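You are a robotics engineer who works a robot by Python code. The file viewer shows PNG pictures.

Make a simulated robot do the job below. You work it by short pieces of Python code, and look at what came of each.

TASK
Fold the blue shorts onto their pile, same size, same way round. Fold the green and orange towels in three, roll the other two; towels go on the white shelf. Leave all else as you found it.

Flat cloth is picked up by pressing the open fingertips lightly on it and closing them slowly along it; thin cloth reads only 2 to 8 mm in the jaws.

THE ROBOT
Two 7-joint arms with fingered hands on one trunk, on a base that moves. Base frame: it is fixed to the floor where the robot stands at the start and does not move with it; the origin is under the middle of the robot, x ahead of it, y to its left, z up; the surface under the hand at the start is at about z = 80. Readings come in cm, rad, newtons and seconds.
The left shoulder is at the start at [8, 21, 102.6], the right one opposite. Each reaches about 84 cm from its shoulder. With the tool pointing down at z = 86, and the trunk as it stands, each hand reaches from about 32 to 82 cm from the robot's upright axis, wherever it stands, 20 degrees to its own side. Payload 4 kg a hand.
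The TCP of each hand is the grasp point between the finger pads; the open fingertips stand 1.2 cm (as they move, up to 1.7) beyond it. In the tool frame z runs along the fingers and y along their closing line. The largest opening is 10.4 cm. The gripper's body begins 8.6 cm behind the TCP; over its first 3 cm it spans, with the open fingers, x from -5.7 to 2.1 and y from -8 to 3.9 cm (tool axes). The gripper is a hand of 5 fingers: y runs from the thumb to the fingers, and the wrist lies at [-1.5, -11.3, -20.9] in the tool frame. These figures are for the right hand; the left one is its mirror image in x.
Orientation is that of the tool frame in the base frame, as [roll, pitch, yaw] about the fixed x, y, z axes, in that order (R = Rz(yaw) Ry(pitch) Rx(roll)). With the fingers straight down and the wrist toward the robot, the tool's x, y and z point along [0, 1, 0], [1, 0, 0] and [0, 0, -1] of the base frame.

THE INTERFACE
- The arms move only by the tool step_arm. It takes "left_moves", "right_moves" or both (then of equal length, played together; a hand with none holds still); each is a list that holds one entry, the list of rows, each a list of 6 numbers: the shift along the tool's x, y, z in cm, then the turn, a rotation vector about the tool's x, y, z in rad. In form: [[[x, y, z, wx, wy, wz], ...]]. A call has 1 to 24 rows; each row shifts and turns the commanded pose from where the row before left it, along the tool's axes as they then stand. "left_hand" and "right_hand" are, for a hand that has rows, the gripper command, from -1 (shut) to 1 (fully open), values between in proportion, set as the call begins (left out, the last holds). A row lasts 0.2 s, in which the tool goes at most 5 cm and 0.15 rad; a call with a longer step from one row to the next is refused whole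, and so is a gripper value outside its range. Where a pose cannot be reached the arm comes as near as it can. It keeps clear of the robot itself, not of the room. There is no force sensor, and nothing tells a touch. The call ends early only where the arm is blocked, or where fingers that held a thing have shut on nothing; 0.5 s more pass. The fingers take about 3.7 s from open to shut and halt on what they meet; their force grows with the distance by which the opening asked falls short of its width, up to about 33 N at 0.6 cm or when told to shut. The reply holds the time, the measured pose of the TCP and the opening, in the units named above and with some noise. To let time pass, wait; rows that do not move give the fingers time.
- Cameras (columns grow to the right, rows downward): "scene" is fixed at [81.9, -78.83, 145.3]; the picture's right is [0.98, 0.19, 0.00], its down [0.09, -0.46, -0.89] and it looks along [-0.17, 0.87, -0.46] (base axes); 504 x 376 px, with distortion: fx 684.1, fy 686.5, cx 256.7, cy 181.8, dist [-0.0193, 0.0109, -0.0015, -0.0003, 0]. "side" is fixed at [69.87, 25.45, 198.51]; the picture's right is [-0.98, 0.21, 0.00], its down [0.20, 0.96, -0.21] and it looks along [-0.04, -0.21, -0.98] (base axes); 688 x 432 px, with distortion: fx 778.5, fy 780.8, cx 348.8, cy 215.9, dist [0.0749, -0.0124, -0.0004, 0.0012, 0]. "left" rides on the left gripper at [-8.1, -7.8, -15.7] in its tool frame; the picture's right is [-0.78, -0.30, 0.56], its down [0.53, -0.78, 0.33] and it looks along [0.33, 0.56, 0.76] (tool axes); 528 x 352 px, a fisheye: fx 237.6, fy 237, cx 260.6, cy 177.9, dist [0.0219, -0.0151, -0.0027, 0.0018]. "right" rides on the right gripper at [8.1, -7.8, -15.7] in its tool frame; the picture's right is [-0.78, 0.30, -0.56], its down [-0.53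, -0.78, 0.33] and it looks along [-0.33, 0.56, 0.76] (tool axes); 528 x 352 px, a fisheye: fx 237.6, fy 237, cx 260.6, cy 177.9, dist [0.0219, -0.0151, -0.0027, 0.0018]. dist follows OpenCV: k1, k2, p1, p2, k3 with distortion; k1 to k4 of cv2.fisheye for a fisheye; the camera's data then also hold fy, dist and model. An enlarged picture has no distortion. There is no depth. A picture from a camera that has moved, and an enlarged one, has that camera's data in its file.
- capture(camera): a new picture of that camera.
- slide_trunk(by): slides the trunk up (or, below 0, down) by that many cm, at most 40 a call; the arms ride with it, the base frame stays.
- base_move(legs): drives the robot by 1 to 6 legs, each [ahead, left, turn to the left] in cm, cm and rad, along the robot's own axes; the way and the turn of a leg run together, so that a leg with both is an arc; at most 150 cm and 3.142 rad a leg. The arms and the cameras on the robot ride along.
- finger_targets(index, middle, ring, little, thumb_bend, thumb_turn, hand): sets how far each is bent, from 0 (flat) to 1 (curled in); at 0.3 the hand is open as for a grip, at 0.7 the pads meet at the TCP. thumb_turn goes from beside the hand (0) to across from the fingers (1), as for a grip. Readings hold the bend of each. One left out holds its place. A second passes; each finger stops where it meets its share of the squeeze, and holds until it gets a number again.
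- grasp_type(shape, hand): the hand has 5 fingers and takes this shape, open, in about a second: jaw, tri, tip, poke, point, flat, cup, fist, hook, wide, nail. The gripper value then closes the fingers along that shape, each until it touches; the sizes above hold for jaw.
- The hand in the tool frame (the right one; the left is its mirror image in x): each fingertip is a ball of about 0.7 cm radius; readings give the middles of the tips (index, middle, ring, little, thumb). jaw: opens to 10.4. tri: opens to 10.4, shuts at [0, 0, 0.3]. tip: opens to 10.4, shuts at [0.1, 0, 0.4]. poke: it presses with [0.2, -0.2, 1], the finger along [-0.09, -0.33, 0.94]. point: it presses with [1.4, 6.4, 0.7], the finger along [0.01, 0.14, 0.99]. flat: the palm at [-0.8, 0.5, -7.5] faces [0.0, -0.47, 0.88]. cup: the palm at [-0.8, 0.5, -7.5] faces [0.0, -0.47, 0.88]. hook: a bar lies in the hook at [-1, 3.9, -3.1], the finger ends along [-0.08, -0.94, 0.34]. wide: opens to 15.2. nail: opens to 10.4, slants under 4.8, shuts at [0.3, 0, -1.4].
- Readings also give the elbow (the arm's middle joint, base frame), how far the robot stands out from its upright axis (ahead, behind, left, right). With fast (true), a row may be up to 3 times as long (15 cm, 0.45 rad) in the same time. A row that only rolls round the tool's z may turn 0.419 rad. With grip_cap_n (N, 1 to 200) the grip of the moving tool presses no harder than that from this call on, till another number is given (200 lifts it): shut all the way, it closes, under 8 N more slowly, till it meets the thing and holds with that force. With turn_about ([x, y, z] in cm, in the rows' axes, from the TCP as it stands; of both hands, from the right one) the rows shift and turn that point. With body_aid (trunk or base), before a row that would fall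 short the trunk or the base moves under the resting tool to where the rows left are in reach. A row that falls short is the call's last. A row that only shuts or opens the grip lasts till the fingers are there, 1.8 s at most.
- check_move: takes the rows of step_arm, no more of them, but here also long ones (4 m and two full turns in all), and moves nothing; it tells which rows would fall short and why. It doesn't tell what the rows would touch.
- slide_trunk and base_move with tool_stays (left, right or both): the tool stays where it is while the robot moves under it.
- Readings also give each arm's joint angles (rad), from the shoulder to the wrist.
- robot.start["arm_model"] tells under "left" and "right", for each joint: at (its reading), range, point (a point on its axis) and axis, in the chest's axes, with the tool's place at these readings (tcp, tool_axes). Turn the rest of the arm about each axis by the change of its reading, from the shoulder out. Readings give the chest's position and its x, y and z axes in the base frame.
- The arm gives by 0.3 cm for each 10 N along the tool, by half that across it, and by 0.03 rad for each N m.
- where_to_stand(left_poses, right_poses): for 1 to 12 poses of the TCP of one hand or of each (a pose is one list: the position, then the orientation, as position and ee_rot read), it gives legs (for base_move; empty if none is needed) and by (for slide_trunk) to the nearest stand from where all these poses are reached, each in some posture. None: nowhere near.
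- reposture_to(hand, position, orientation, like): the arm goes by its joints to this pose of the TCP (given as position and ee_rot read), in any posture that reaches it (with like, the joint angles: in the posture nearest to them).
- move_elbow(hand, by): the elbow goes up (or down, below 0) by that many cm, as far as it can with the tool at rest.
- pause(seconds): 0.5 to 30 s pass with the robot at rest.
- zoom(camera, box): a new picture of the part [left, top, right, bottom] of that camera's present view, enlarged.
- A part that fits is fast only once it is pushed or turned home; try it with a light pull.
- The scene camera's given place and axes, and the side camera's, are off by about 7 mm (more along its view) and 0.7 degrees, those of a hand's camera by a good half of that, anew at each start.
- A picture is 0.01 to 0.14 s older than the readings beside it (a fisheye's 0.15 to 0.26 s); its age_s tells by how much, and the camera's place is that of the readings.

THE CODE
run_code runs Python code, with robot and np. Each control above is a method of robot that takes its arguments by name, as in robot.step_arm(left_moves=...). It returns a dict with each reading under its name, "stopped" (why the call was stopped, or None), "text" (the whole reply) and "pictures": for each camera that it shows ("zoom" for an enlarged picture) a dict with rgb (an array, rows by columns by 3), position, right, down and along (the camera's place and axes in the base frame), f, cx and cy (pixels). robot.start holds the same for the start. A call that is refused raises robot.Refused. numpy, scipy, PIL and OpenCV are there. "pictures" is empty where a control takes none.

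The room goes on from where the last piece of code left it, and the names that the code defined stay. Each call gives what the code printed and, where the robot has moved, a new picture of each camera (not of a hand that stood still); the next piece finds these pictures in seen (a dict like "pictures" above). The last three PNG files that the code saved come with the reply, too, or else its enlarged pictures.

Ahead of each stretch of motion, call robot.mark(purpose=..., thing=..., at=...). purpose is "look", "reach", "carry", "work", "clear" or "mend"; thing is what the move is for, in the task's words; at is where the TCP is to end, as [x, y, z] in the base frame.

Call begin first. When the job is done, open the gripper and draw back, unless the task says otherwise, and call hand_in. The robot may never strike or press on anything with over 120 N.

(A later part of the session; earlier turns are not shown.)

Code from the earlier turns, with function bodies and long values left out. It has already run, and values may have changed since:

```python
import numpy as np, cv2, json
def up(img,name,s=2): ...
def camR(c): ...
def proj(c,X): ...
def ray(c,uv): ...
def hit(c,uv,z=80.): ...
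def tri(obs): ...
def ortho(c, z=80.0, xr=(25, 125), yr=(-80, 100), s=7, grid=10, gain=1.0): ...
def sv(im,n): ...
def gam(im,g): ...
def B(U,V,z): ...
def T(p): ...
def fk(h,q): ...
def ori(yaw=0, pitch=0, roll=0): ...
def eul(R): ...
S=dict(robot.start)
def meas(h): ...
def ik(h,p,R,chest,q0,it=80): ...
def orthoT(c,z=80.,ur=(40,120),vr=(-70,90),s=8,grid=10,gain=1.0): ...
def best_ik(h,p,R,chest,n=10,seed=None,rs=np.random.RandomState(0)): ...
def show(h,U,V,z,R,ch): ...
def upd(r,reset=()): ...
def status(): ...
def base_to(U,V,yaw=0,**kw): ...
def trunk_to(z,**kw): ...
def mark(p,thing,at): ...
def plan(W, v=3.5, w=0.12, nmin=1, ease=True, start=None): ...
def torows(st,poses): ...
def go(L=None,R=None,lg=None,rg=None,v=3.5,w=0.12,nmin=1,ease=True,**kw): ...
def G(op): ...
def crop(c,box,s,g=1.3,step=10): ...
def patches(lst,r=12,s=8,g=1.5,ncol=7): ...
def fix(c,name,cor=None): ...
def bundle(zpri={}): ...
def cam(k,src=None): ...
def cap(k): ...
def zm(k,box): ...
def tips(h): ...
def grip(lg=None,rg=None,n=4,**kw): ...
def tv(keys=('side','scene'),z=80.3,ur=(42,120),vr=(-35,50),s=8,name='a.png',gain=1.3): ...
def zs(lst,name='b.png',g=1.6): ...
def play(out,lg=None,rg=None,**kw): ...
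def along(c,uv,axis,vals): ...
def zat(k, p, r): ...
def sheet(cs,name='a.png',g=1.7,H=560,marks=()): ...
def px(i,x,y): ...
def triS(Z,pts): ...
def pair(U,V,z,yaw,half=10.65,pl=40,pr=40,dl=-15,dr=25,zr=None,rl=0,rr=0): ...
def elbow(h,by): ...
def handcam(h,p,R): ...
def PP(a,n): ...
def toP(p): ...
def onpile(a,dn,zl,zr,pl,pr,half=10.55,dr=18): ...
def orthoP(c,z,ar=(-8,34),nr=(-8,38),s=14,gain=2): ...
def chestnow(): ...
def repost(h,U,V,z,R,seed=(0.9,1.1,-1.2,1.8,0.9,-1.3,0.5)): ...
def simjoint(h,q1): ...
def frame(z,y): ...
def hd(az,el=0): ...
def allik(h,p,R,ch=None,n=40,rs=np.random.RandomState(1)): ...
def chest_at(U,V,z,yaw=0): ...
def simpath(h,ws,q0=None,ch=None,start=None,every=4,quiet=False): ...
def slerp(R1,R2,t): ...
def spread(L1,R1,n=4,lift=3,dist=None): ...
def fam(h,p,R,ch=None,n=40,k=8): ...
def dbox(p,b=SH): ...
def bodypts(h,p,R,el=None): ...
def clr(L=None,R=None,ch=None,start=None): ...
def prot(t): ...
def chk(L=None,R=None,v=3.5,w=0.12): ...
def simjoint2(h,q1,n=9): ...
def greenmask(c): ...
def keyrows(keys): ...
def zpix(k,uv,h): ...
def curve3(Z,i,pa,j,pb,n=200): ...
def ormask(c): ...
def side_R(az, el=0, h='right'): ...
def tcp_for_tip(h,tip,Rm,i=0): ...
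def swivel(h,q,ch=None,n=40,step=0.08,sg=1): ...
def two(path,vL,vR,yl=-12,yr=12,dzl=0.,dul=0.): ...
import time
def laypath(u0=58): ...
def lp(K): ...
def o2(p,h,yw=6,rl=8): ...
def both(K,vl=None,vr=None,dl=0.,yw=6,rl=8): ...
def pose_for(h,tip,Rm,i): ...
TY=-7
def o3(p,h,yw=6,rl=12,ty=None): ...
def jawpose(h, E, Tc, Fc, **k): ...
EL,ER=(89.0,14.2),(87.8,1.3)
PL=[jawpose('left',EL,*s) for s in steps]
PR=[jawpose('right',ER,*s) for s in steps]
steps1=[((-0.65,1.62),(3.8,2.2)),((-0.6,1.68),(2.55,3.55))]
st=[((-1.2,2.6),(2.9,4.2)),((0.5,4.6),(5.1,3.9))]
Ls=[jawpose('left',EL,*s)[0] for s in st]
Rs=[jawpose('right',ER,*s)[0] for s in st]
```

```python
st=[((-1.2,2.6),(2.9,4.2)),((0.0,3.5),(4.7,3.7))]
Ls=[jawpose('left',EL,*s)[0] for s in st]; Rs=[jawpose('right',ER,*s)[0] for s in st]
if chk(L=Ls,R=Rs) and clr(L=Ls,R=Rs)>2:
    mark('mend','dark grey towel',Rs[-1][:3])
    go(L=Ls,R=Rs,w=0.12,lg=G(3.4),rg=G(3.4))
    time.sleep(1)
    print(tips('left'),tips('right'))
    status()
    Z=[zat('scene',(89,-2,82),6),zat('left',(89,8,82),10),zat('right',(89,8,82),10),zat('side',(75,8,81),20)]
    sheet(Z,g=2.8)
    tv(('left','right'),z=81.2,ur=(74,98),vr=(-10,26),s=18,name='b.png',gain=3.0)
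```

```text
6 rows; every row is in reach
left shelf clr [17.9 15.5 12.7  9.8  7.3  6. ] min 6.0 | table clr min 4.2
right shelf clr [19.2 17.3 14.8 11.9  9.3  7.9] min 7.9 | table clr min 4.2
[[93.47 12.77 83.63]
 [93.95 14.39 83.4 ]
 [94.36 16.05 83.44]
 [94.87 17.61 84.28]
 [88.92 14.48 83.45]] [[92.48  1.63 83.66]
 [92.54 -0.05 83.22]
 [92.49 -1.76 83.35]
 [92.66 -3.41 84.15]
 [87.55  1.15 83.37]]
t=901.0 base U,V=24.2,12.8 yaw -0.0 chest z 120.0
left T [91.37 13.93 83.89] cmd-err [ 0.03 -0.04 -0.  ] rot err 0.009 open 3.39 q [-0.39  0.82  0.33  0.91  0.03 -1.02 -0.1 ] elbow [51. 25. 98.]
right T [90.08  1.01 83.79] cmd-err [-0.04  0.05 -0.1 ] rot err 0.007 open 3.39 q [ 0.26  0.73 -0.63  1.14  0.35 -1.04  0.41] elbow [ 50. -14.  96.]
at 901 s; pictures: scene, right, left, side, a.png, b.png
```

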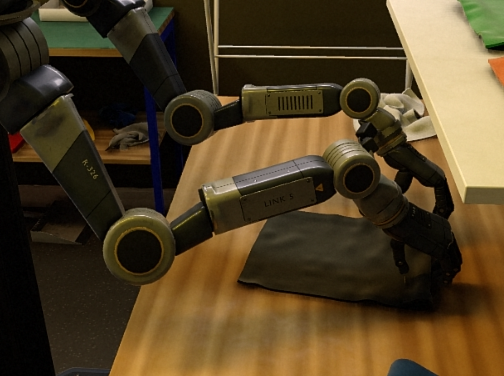

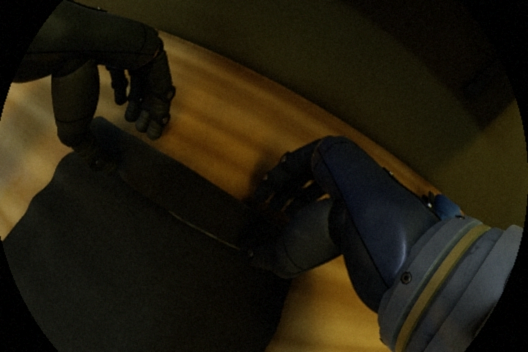

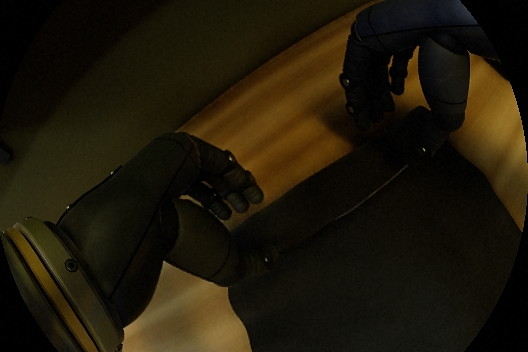

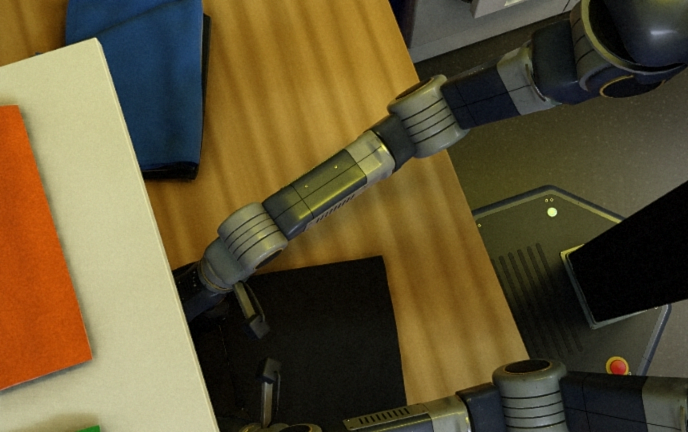

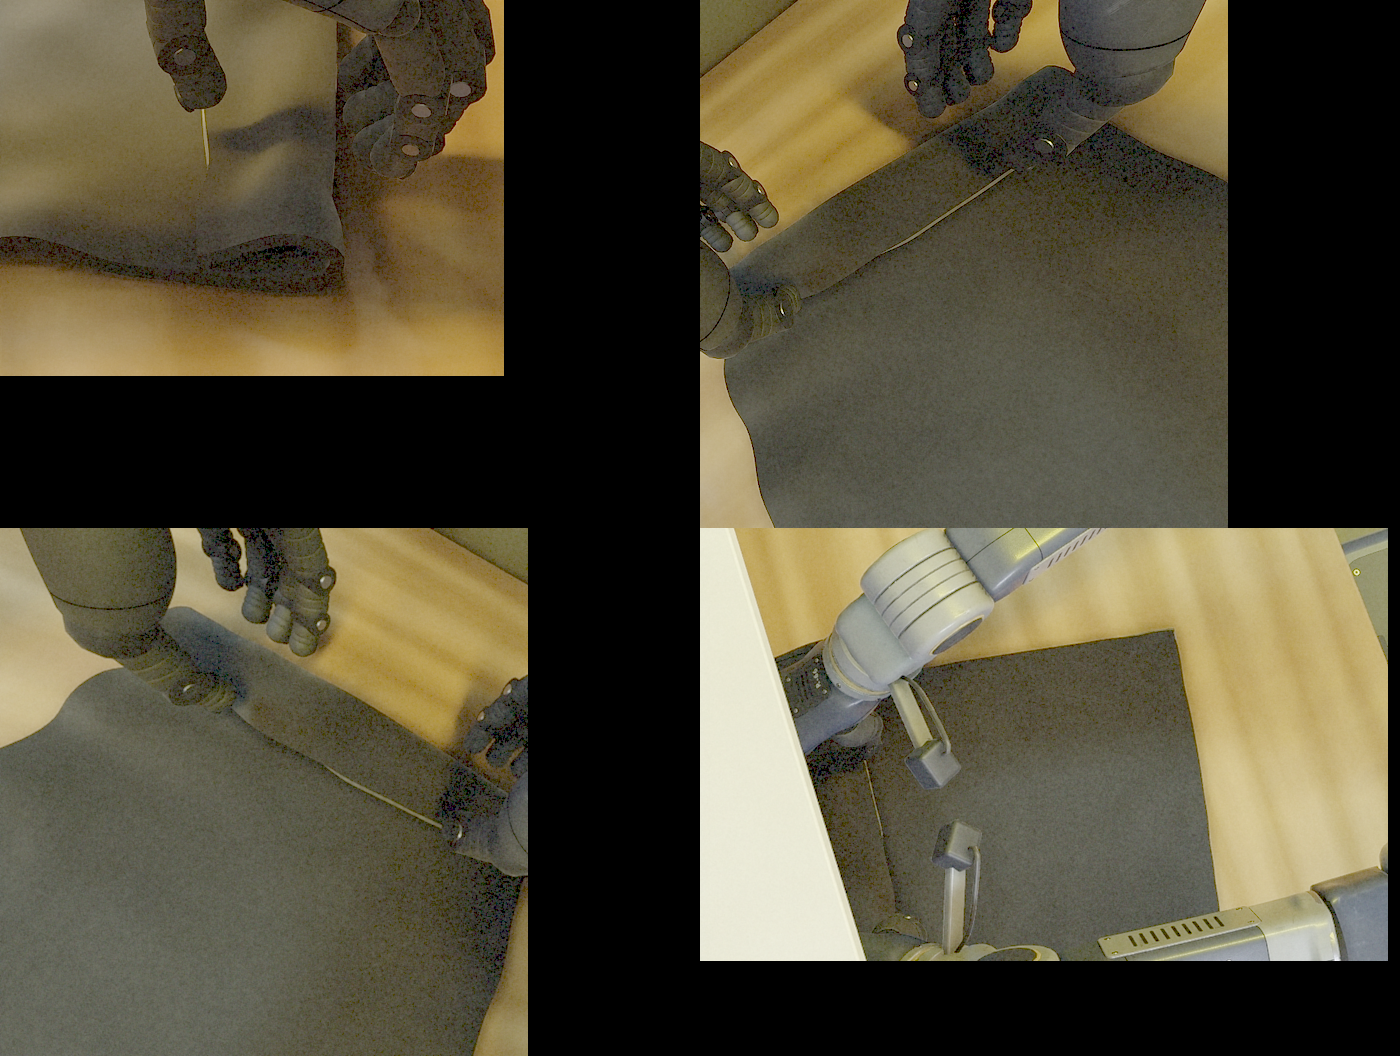

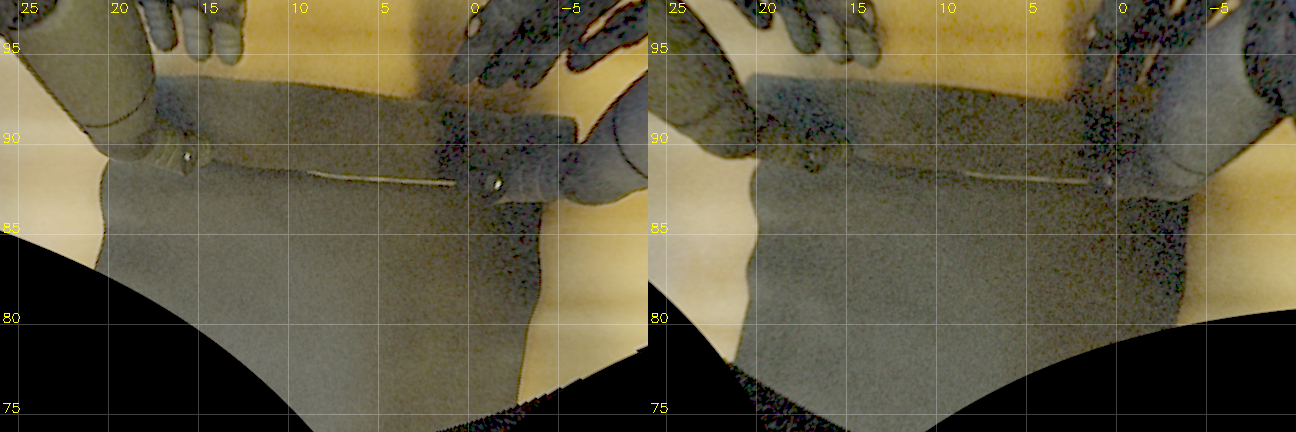

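```python
EL,ER=(89.1,14.2),(87.6,1.3)
Ls=[jawpose('left',EL,(1.0,1.42),(5.25,1.1))[0]]; Rs=[jawpose('right',ER,(0.85,1.42),(5.1,1.15))[0]]
if chk(L=Ls,R=Rs) and clr(L=Ls,R=Rs)>2:
    mark('work','dark grey towel',Rs[-1][:3])
    go(L=Ls,R=Rs,v=0.8,lg=G(2.85),rg=G(2.85))
    print(tips('left'),tips('right')); status()
    grip(lg=-1,rg=-1,n=4,grip_cap_n=20)
    status()
    def tp(h,E,x,hh,p,db=0.,**k):
        a=np.radians(k.get('ty',TY)); return (E[0]+x*np.cos(a)-db*np.sin(a),E[1]+x*np.sin(a)+db*np.cos(a),80+hh,o3(p,h,**k))
    K=[(2.9,3.0,6),(1.8,5.3,22)]
    Ls=[tp('left',EL,*k,db=0.15) for k in K]; Rs=[tp('right',ER,*k,db=-0.15) for k in K]
    if chk(L=Ls,R=Rs) and clr(L=Ls,R=Rs)>2:
        go(L=Ls,R=Rs,v=1.2)
    status()
    Z=[zat('scene',(89,-2,83),6),zat('left',(89,8,83),10),zat('right',(89,8,83),10),zat('left',(89,1,84),5)]
    sheet(Z,g=3.0)
```

```text
3 rows; every row is in reach
left shelf clr [5.7 5.5 5.5] min 5.5 | table clr min 2.9
right shelf clr [7.5 7.3 7.1] min 7.1 | table clr min 2.9
[[93.46 12.83 81.43]
 [94.02 14.37 81.09]
 [94.41 16.02 80.99]
 [95.04 17.77 81.77]
 [91.64 13.71 81.79]] [[92.55  1.52 81.18]
 [92.52 -0.04 80.77]
 [92.65 -1.78 80.84]
 [92.87 -3.47 81.72]
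 [88.23  0.93 81.48]]
t=902.5 base U,V=24.2,12.8 yaw -0.0 chest z 120.0
left T [92.32 13.8  81.67] cmd-err [ 0.08 -0.07  0.12] rot err 0.008 open 2.24 q [-0.33  0.95  0.32  0.64  0.01 -1.   -0.11] elbow [ 54.  26. 101.]
right T [90.48  0.91 81.57] cmd-err [-0.09  0.03 -0.01] rot err 0.004 open 2.97 q [ 0.22  0.8  -0.61  0.98  0.43 -1.05  0.36] elbow [ 52. -14.  98.]
t=905.5 base U,V=24.2,12.8 yaw -0.0 chest z 120.0
left T [92.29 13.82 81.71] cmd-err [ 0.05 -0.06  0.16] rot err 0.008 open 0.36 q [-0.33  0.95  0.32  0.64  0.01 -1.   -0.11] elbow [ 54.  26. 101.]
right T [90.51  0.94 81.65] cmd-err [-0.06  0.06  0.07] rot err 0.002 open 0.0 q [ 0.22  0.8  -0.61  0.98  0.43 -1.05  0.36] elbow [ 52. -14.  98.]
6 rows; every row is in reach
left shelf clr [ 5.9  7.   8.6 10.4 12.2 13.2] min 5.9 | table clr min 3.4
right shelf clr [ 7.7  8.9 10.6 12.6 14.5 15.3] min 7.7 | table clr min 3.4
t=907.4 base U,V=24.2,12.8 yaw -0.0 chest z 120.0
left T [90.96 14.08 85.31] cmd-err [ 0.06 -0.05  0.01] rot err 0.010 open 0.39 q [-0.47  0.56  0.34  1.18  0.1  -0.7  -0.09] elbow [45. 27. 94.]
right T [89.33  1.04 85.24] cmd-err [-0.04  0.11 -0.06] rot err 0.006 open 0.0 q [ 0.31  0.46 -0.62  1.39  0.   -0.74  0.55] elbow [ 43. -13.  92.]
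at 907 s; pictures: scene, right, left, side, a.png
```

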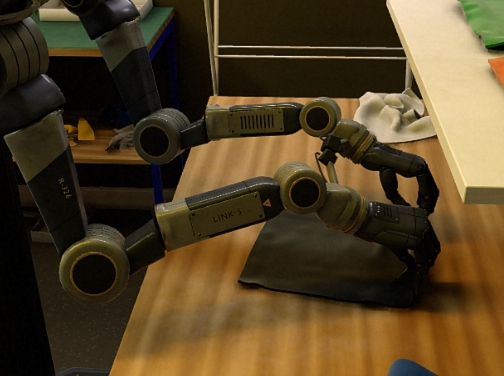

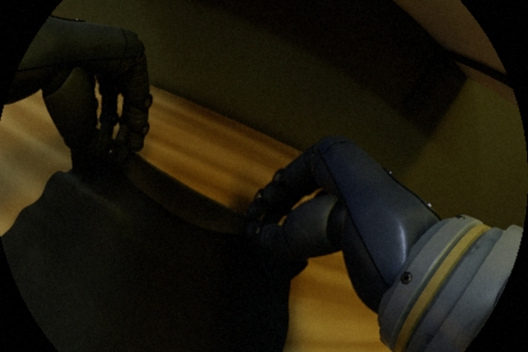

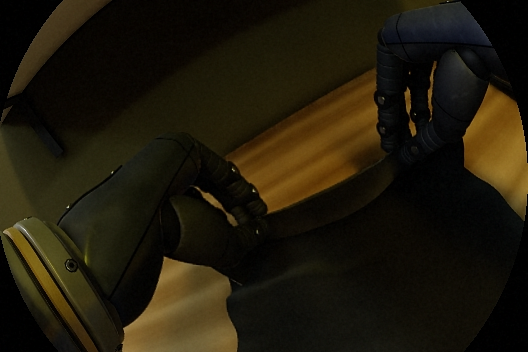

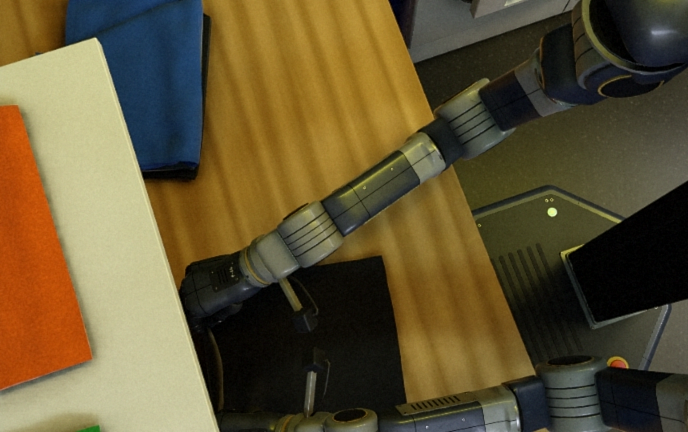

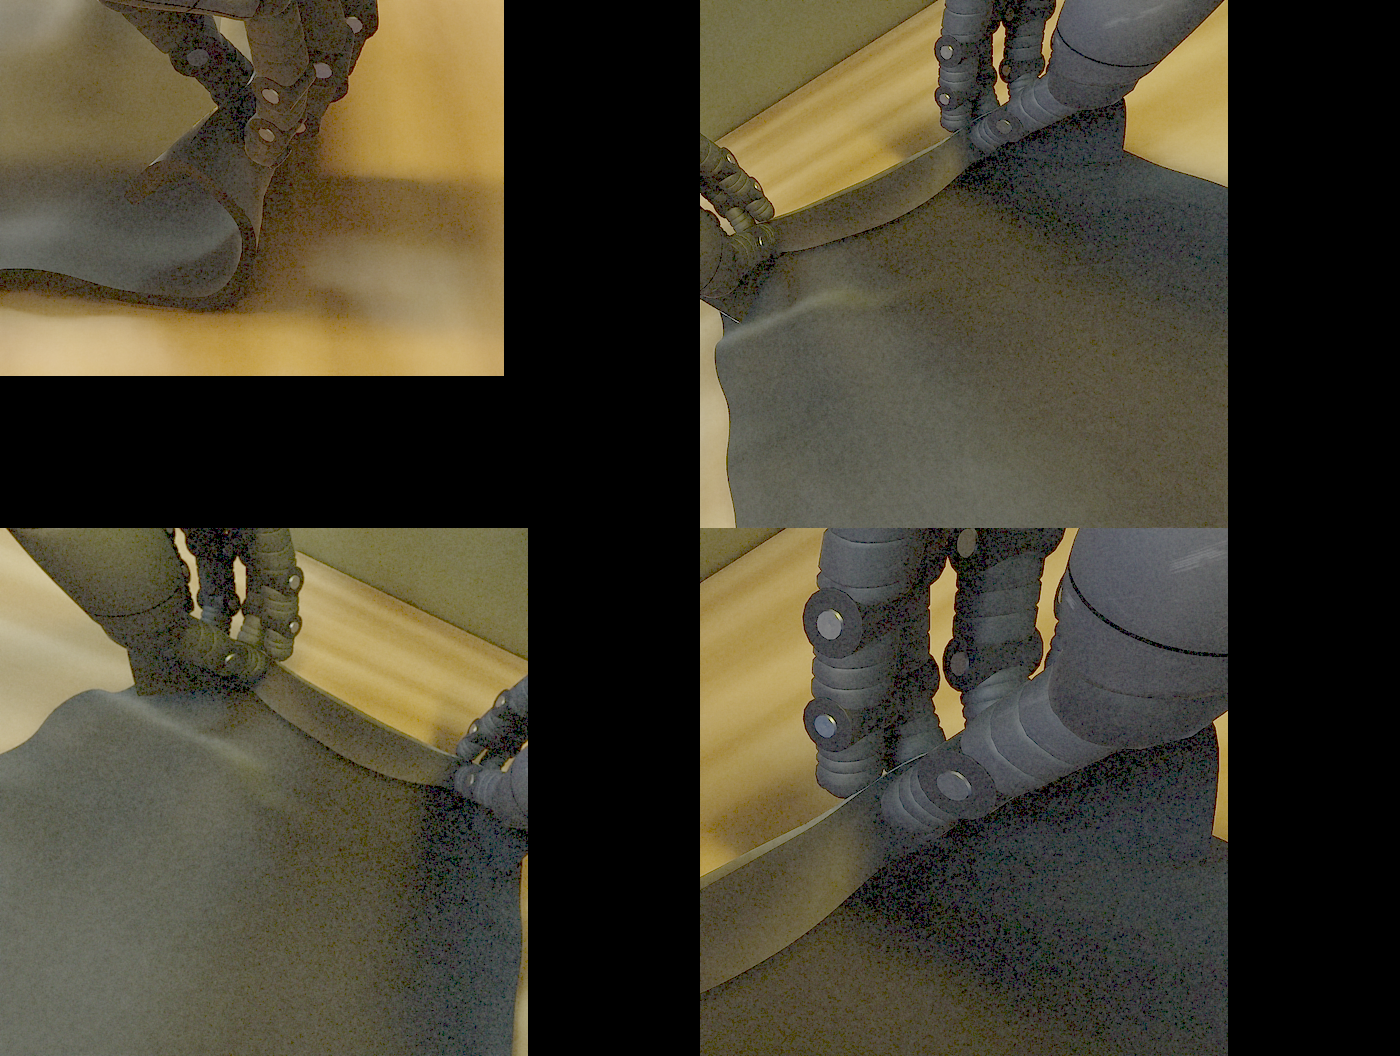

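```python
K=[(0.0,4.7,33),(-1.8,3.3,42),(-3.4,2.75,45)]
Ls=[tp('left',EL,*k,db=0.3) for k in K]; Rs=[tp('right',ER,*k,db=-0.3) for k in K]
simpath('left',Ls,every=3); simpath('right',Rs,every=3)
if chk(L=Ls,R=Rs) and clr(L=Ls,R=Rs)>2:
    mark('work','dark grey towel',Rs[-1][:3])
    go(L=Ls,R=Rs,v=1.1)
    status(); print(tips('left'),tips('right'))
    Z=[zat('scene',(86,-2,82),6),zat('left',(86,8,82),10),zat('right',(86,8,82),10),zat('side',(84,8,82),14)]
    sheet(Z,g=3.0)
```

```text
[90. 14. 85.] [-0.48  0.52  0.34  1.21  0.12 -0.63 -0.08] e0.0 elbow [44. 27. 93.]
  [87. 15. 83.] [-0.58  0.26  0.36  1.26  0.16 -0.12 -0.04] e0.0 elbow [37. 30. 91.]
  [86. 15. 83.] [-0.68  0.21  0.44  1.28  0.14 -0.03 -0.01] e0.0 elbow [35. 30. 90.]
  [89.  1. 85.] [ 0.31  0.41 -0.62  1.4  -0.08 -0.68  0.59] e0.0 elbow [ 42. -13.  92.]
  [86.  1. 83.] [ 0.14  0.12 -0.41  1.41 -1.   -0.28  1.29] e0.0 elbow [34. -9. 90.]
  [84.  1. 83.] [ 0.11  0.07 -0.38  1.42 -1.37 -0.26  1.64] e0.0 elbow [32. -9. 90.]
5 rows; every row is in reach
left shelf clr [14.7 17.5 19.5 21.3 22.2] min 14.7 | table clr min 1.9
right shelf clr [16.5 18.1 20.1 21.6 22.6] min 16.5 | table clr min 1.9
t=909.3 base U,V=24.2,12.8 yaw -0.0 chest z 120.0
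left T [85.82 14.9  82.73] cmd-err [ 0.06 -0.01 -0.02] rot err 0.008 open 0.36 q [-0.7   0.21  0.46  1.28  0.11 -0.02  0.01] elbow [35. 30. 90.]
right T [84.09  1.58 82.67] cmd-err [-0.1   0.16 -0.08] rot err 0.007 open 0.0 q [ 0.1   0.06 -0.37  1.42 -1.37 -0.25  1.63] elbow [32. -9. 90.]
[[86.83 14.37 83.23]
 [87.07 15.9  82.95]
 [86.75 17.45 82.39]
 [86.41 19.36 83.14]
 [85.59 14.97 82.44]] [[84.95  2.27 82.92]
 [84.89  0.5  82.61]
 [84.04 -1.21 82.07]
 [83.26 -2.76 82.7 ]
 [83.69  1.78 81.84]]
at 909 s; pictures: scene, right, left, side, a.png
```

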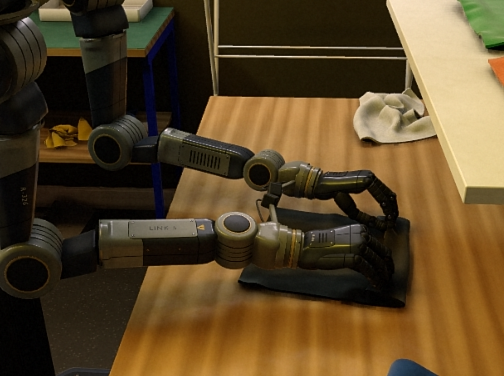

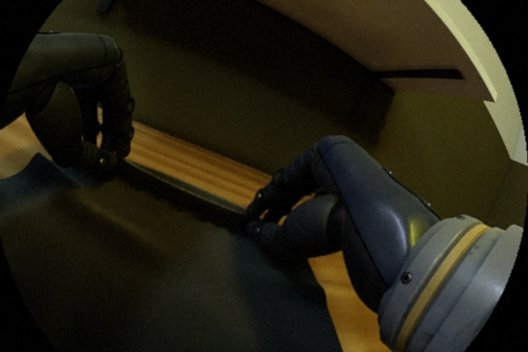

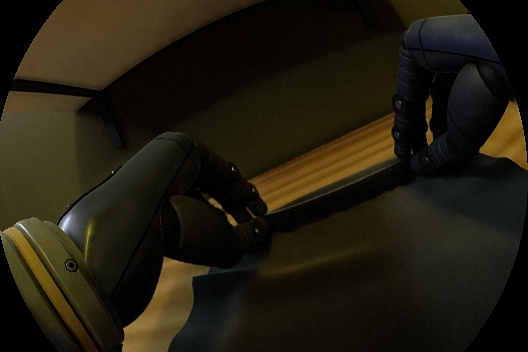

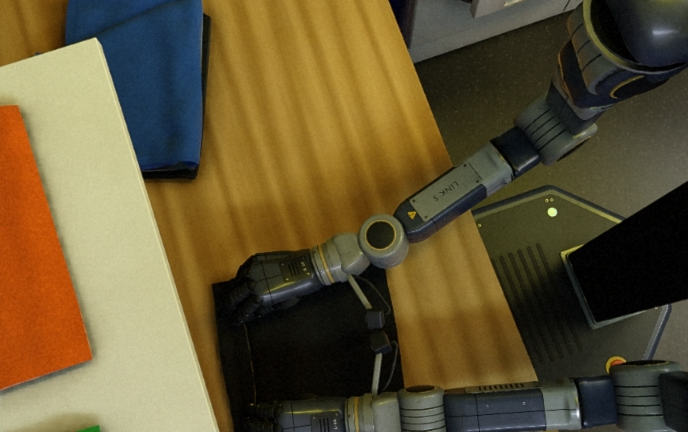

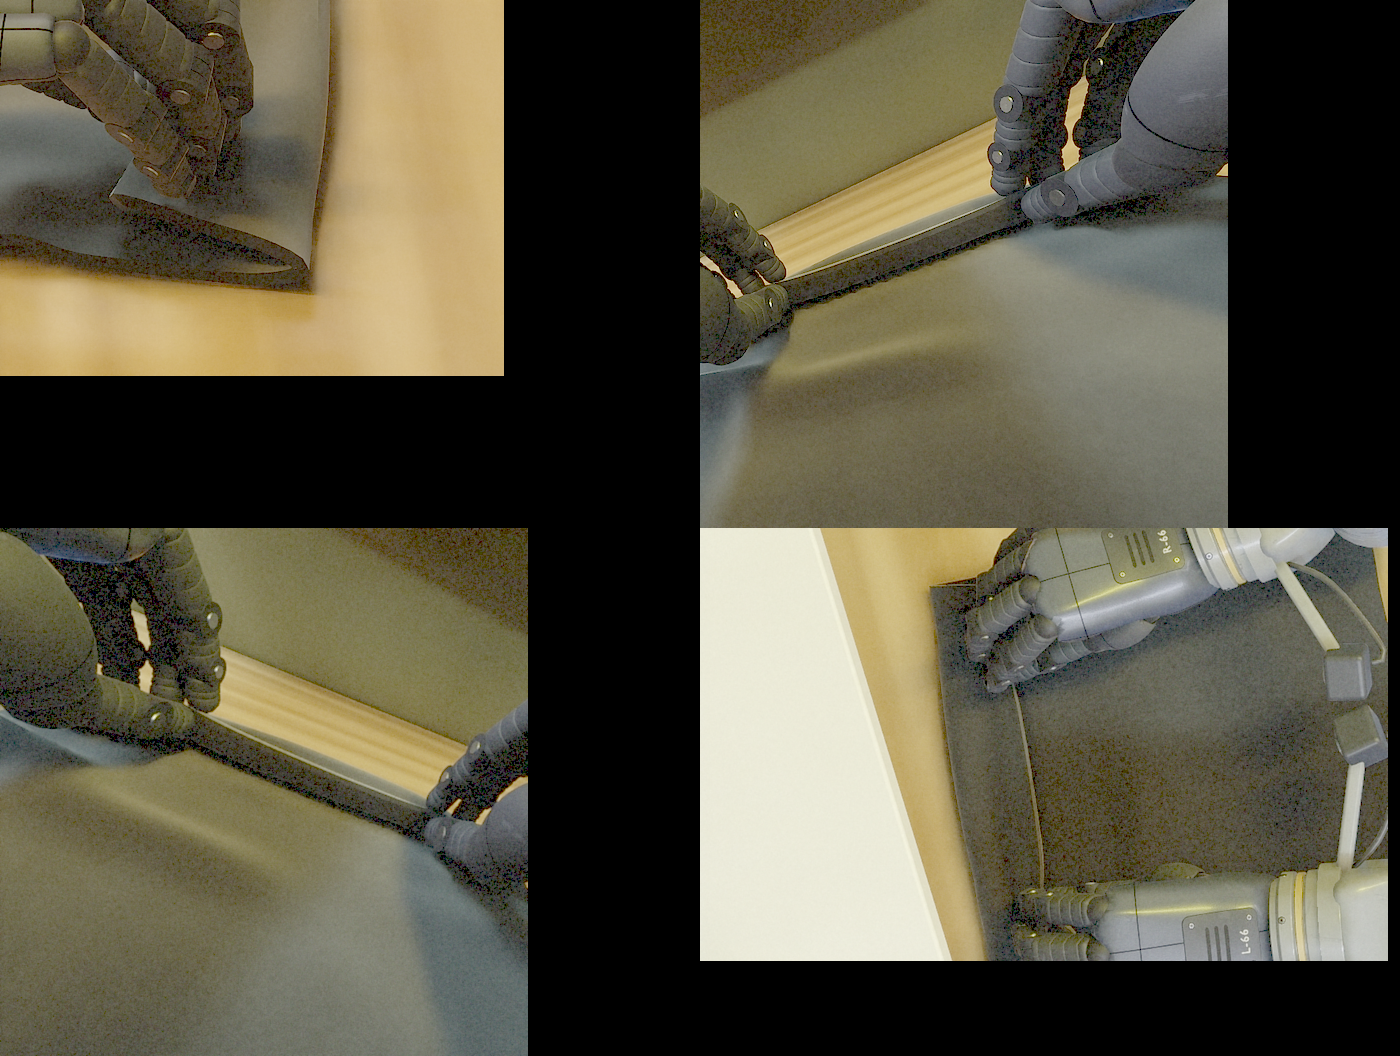

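```python
def zavg(k,p,r,n=6):
    cs=[zat(k,p,r) for i in range(n)]; c=dict(cs[0]); c['rgb']=np.mean([x['rgb'].astype(float) for x in cs],0).round().astype(np.uint8); return c
def big(c,name='a.png',g=3.0,s=2.2,lo=None):
    im=c['rgb'].astype(float)/255
    if lo: im=np.clip(im/lo,0,1)
    im=(im**(1/g)*255).astype(np.uint8); sv(cv2.resize(im,None,fx=s,fy=s,interpolation=cv2.INTER_CUBIC),name)
c=zavg('scene',(83.5,-3,81.5),5,10); big(c,g=1.6,lo=0.16)
c2=zavg('scene',(76,8,81),16,6); big(c2,'b.png',g=1.8,lo=0.3)
```

```text
at 909 s; pictures: a.png, b.png
```

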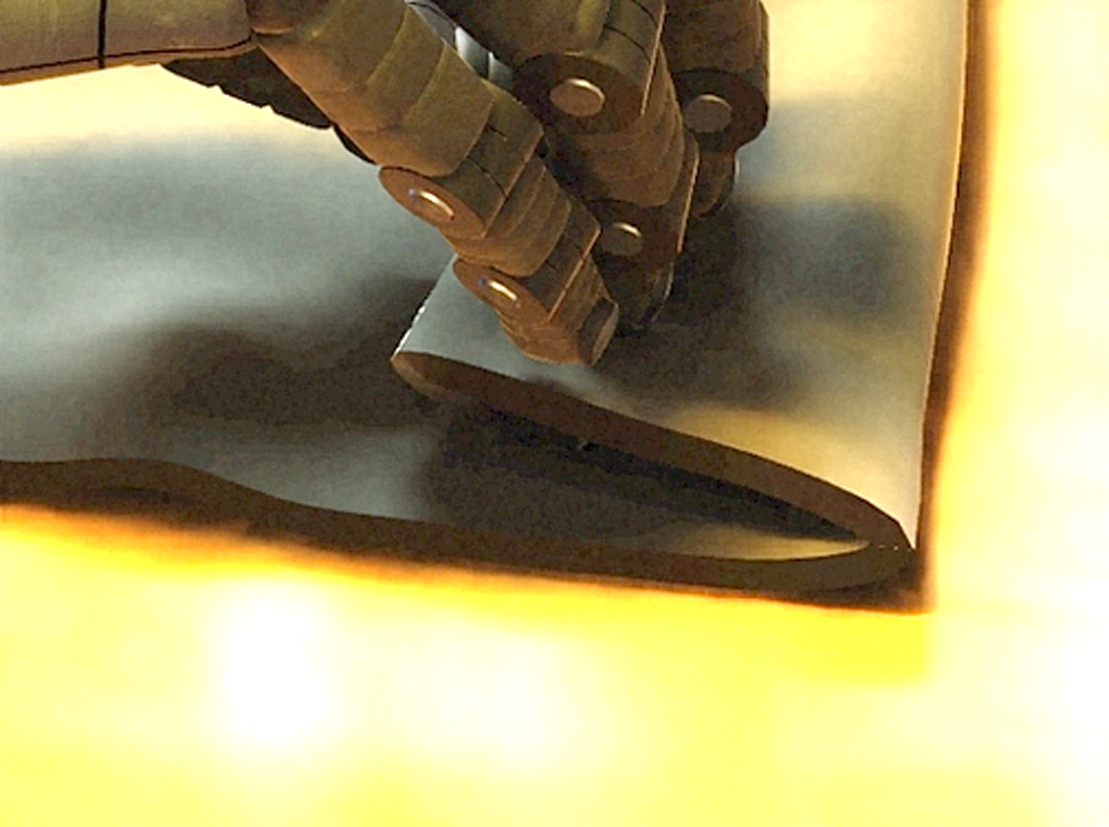

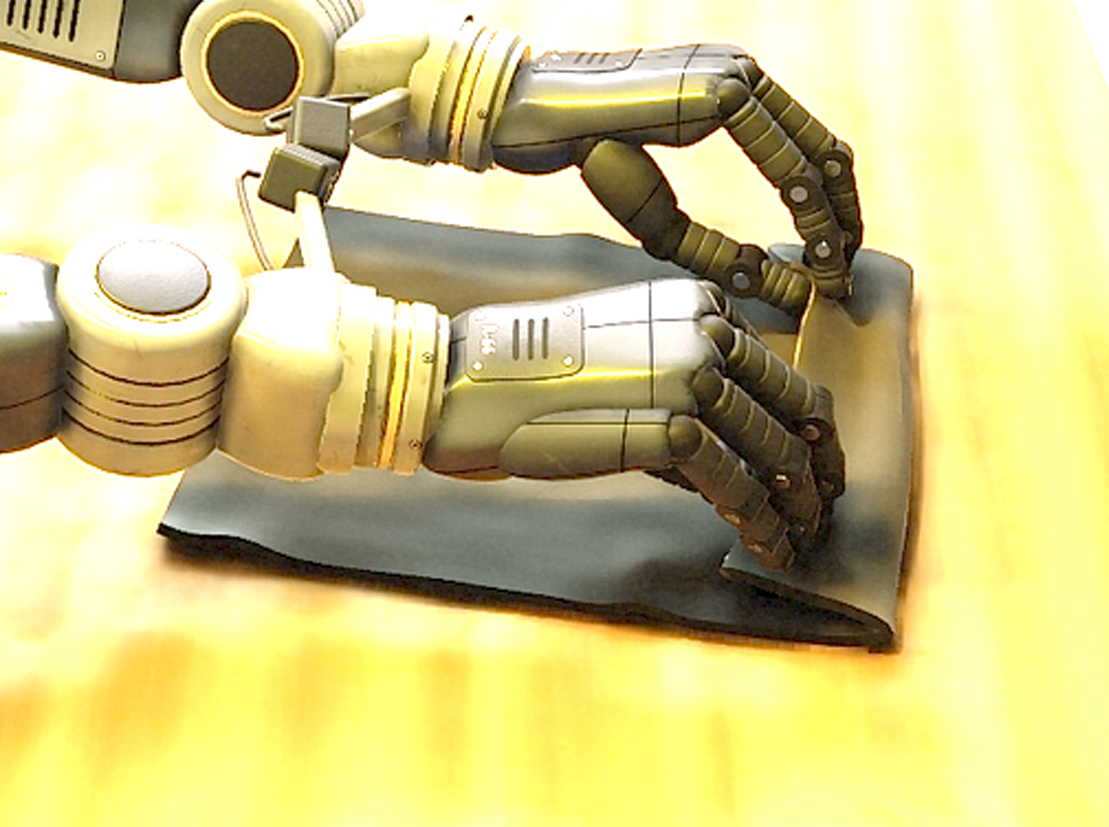

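```python
EL,ER=(89.1,14.5),(87.6,1.0)
st=[((-5.2,2.1),(-2.9,3.7)),((-7.2,2.7),(-3.2,4.6)),((-6.4,5.0),(-1.8,5.8)),((-3.6,5.2),(1.2,5.2))]
Ls=[jawpose('left',EL,*s)[0] for s in st]; Rs=[jawpose('right',ER,*s)[0] for s in st]
simpath('left',Ls,every=3); simpath('right',Rs,every=3)
if chk(L=Ls,R=Rs) and clr(L=Ls,R=Rs)>2:
    mark('work','dark grey towel',Rs[-1][:3])
    go(L=Ls,R=Rs,v=1.0,w=0.09,lg=G(3.4),rg=G(3.4))
    time.sleep(1)
    status()
    Z=[zavg('scene',(85,-2,82),6),zavg('left',(85,8,82),11),zavg('right',(85,8,82),11),zat('side',(78,8,81),18)]
    sheet(Z,g=3.0)
    tv(('left','right'),z=81.4,ur=(70,94),vr=(-10,26),s=18,name='b.png',gain=3.0)
```

```text
[86. 15. 83.] [-0.68  0.21  0.45  1.31  0.12 -0.11  0.  ] e0.0 elbow [35. 30. 90.]
  [84. 15. 84.] [-0.63  0.29  0.44  1.46  0.11 -0.64 -0.02] e0.0 elbow [37. 29. 91.]
  [85. 15. 86.] [-0.53  0.58  0.44  1.32  0.04 -1.1  -0.09] e0.0 elbow [45. 25. 94.]
  [88. 15. 85.] [-0.45  0.77  0.42  1.08 -0.01 -1.18 -0.11] e0.0 elbow [49. 24. 97.]
  [84.  1. 83.] [ 0.11  0.07 -0.38  1.44 -1.07 -0.27  1.34] e0.0 elbow [32. -9. 90.]
  [82.  2. 84.] [ 0.23  0.15 -0.47  1.61 -0.17 -0.66  0.5 ] e0.0 elbow [ 35. -10.  90.]
  [84.  1. 86.] [ 0.22  0.45 -0.46  1.51  0.14 -1.12  0.38] e0.0 elbow [ 43. -12.  92.]
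  [86.  1. 85.] [ 0.19  0.63 -0.44  1.31  0.26 -1.21  0.35] e0.0 elbow [ 48. -12.  95.]
9 rows; every row is in reach
left shelf clr [22.  21.5 20.6 19.4 17.6 14.6 11.3  8.   6.2] min 6.2 | table clr min 2.3
right shelf clr [22.4 21.9 21.3 20.5 18.7 16.8 14.1 10.7  8.8] min 8.8 | table clr min 2.3
t=912.3 base U,V=24.2,12.8 yaw -0.0 chest z 119.9
left T [87.97 14.65 85.5 ] cmd-err [ 0.05 -0.06  0.01] rot err 0.008 open 3.58 q [-0.47  0.76  0.44  1.1  -0.02 -1.18 -0.12] elbow [49. 24. 97.]
right T [86.34  1.15 85.45] cmd-err [-0.07  0.07 -0.04] rot err 0.008 open 3.58 q [ 0.2   0.63 -0.46  1.32  0.26 -1.22  0.35] elbow [ 48. -12.  95.]
at 912 s; pictures: scene, right, left, side, a.png, b.png
```

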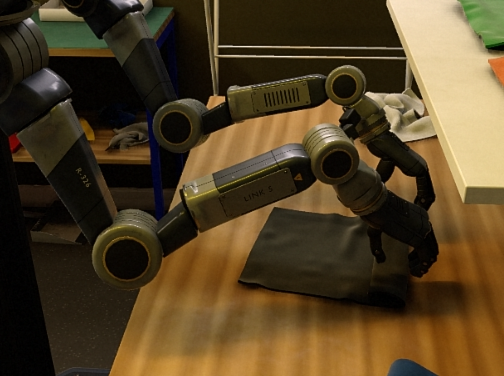

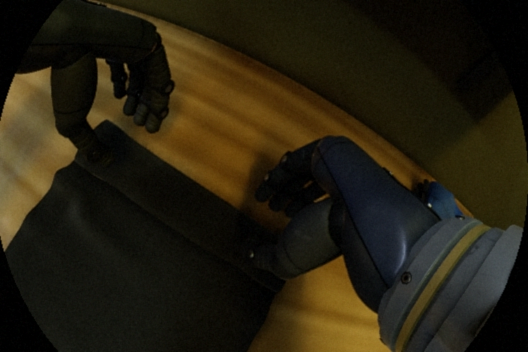

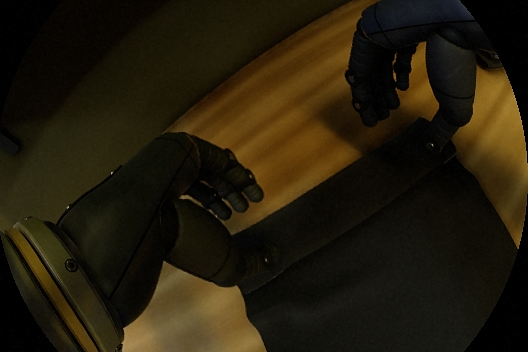

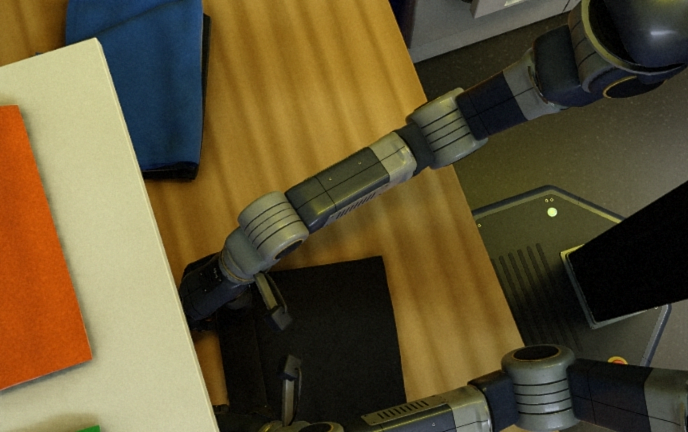

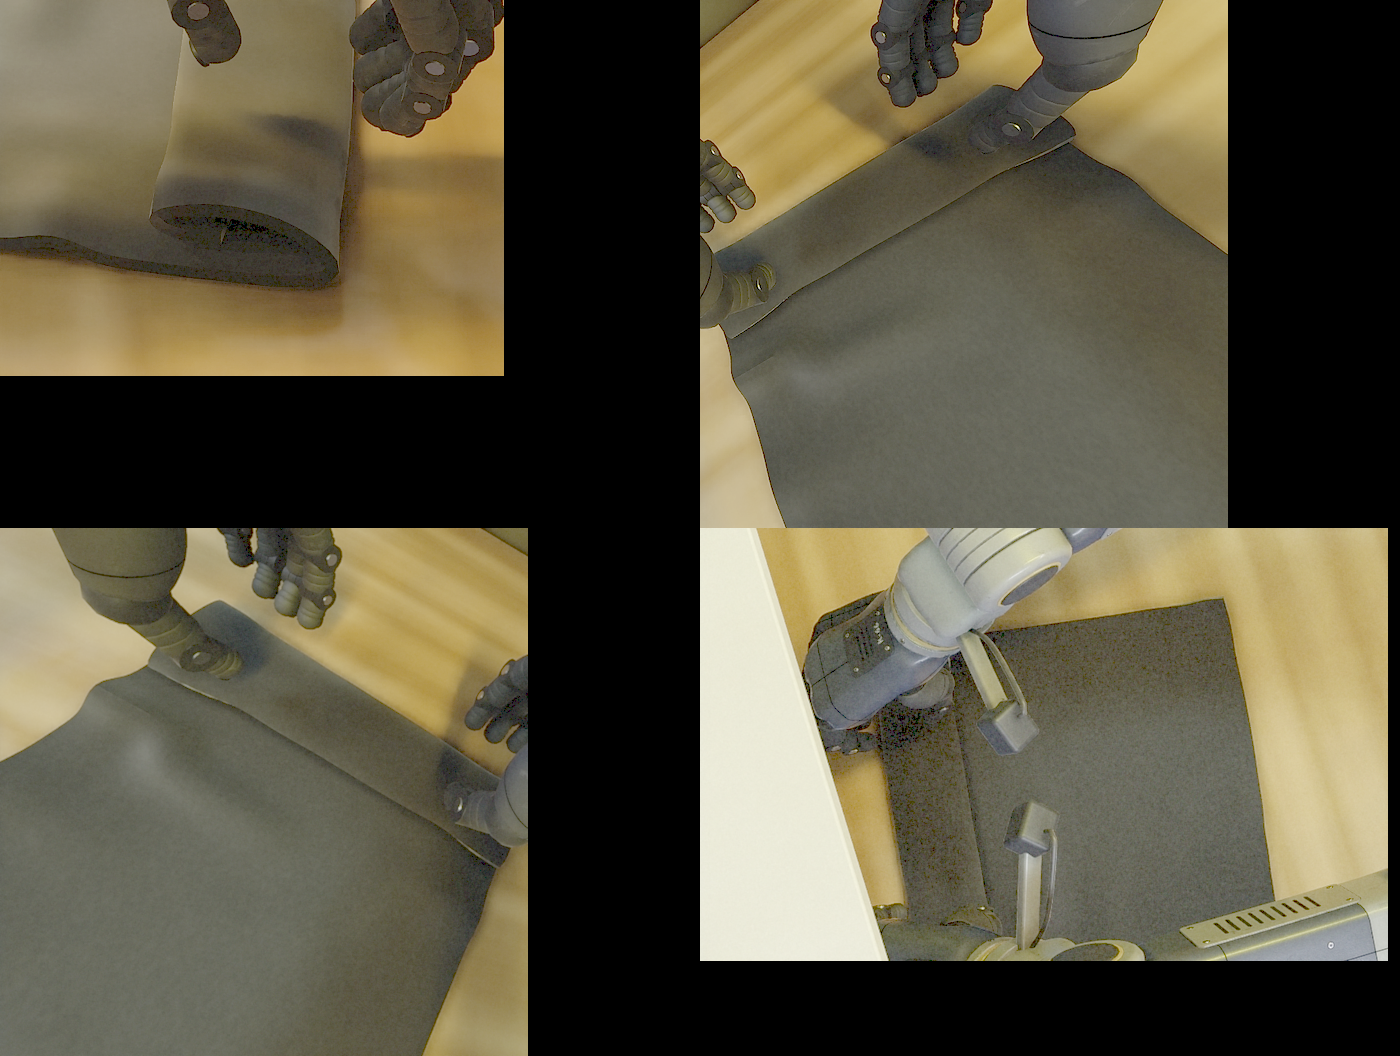

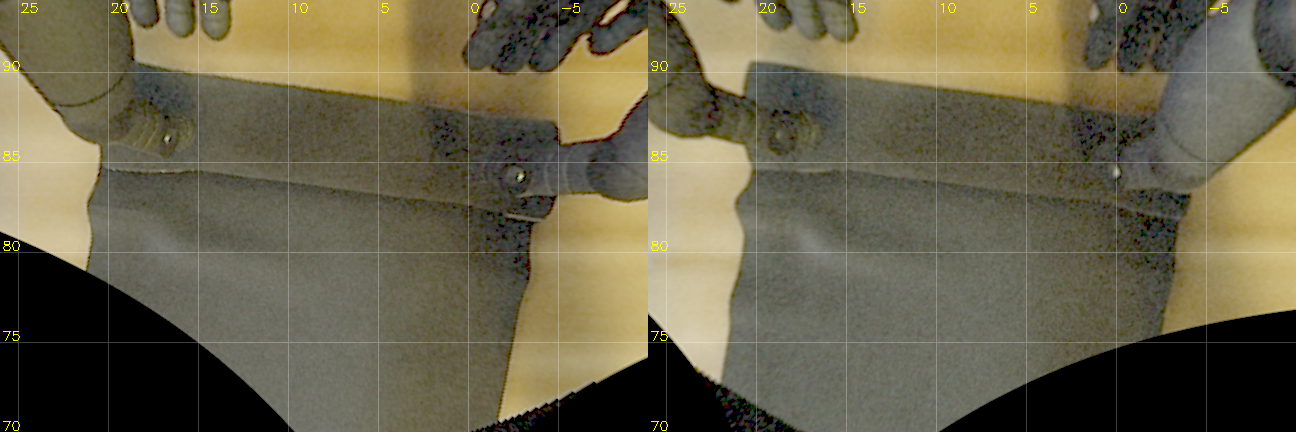

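```python
mark('work','dark grey towel',(84,0,82))
for h in ('right','left'): upd(robot.grasp_type(shape='flat',hand=h))
status(); print(S['left_fingertips'],S['right_fingertips'],S['right_bend'])
Z=[zavg('scene',(88,1,90),14,3),cap('left'),cap('right'),zat('side',(84,8,88),16)]
sheet(Z,g=2.6)
```

```text
t=914.1 base U,V=24.2,12.8 yaw -0.0 chest z 119.9
left T [87.95 14.62 85.48] cmd-err [ 0.03 -0.09 -0.01] rot err 0.008 open 9.6 q [-0.47  0.76  0.44  1.1  -0.02 -1.18 -0.12] elbow [49. 24. 97.]
right T [86.34  1.13 85.42] cmd-err [-0.07  0.05 -0.07] rot err 0.007 open 0.0 q [ 0.2   0.63 -0.46  1.32  0.26 -1.22  0.35] elbow [ 48. -12.  95.]
[[-1.07, 9.41, -2.31], [1.03, 10.4, -1.7], [3.38, 9.41, -2.11], [5.39, 7.26, -3.32], [-4.53, 5.53, -4.75]] [[1.16, 9.68, -2.39], [-0.99, 10.63, -2.01], [-3.34, 9.71, -2.42], [-5.5, 7.48, -3.61], [4.13, 5.67, -4.74]] [0.0, 0.0, 0.0, 0.01, 0.32, 0.0]
at 914 s; pictures: scene, right, left, side, a.png
```

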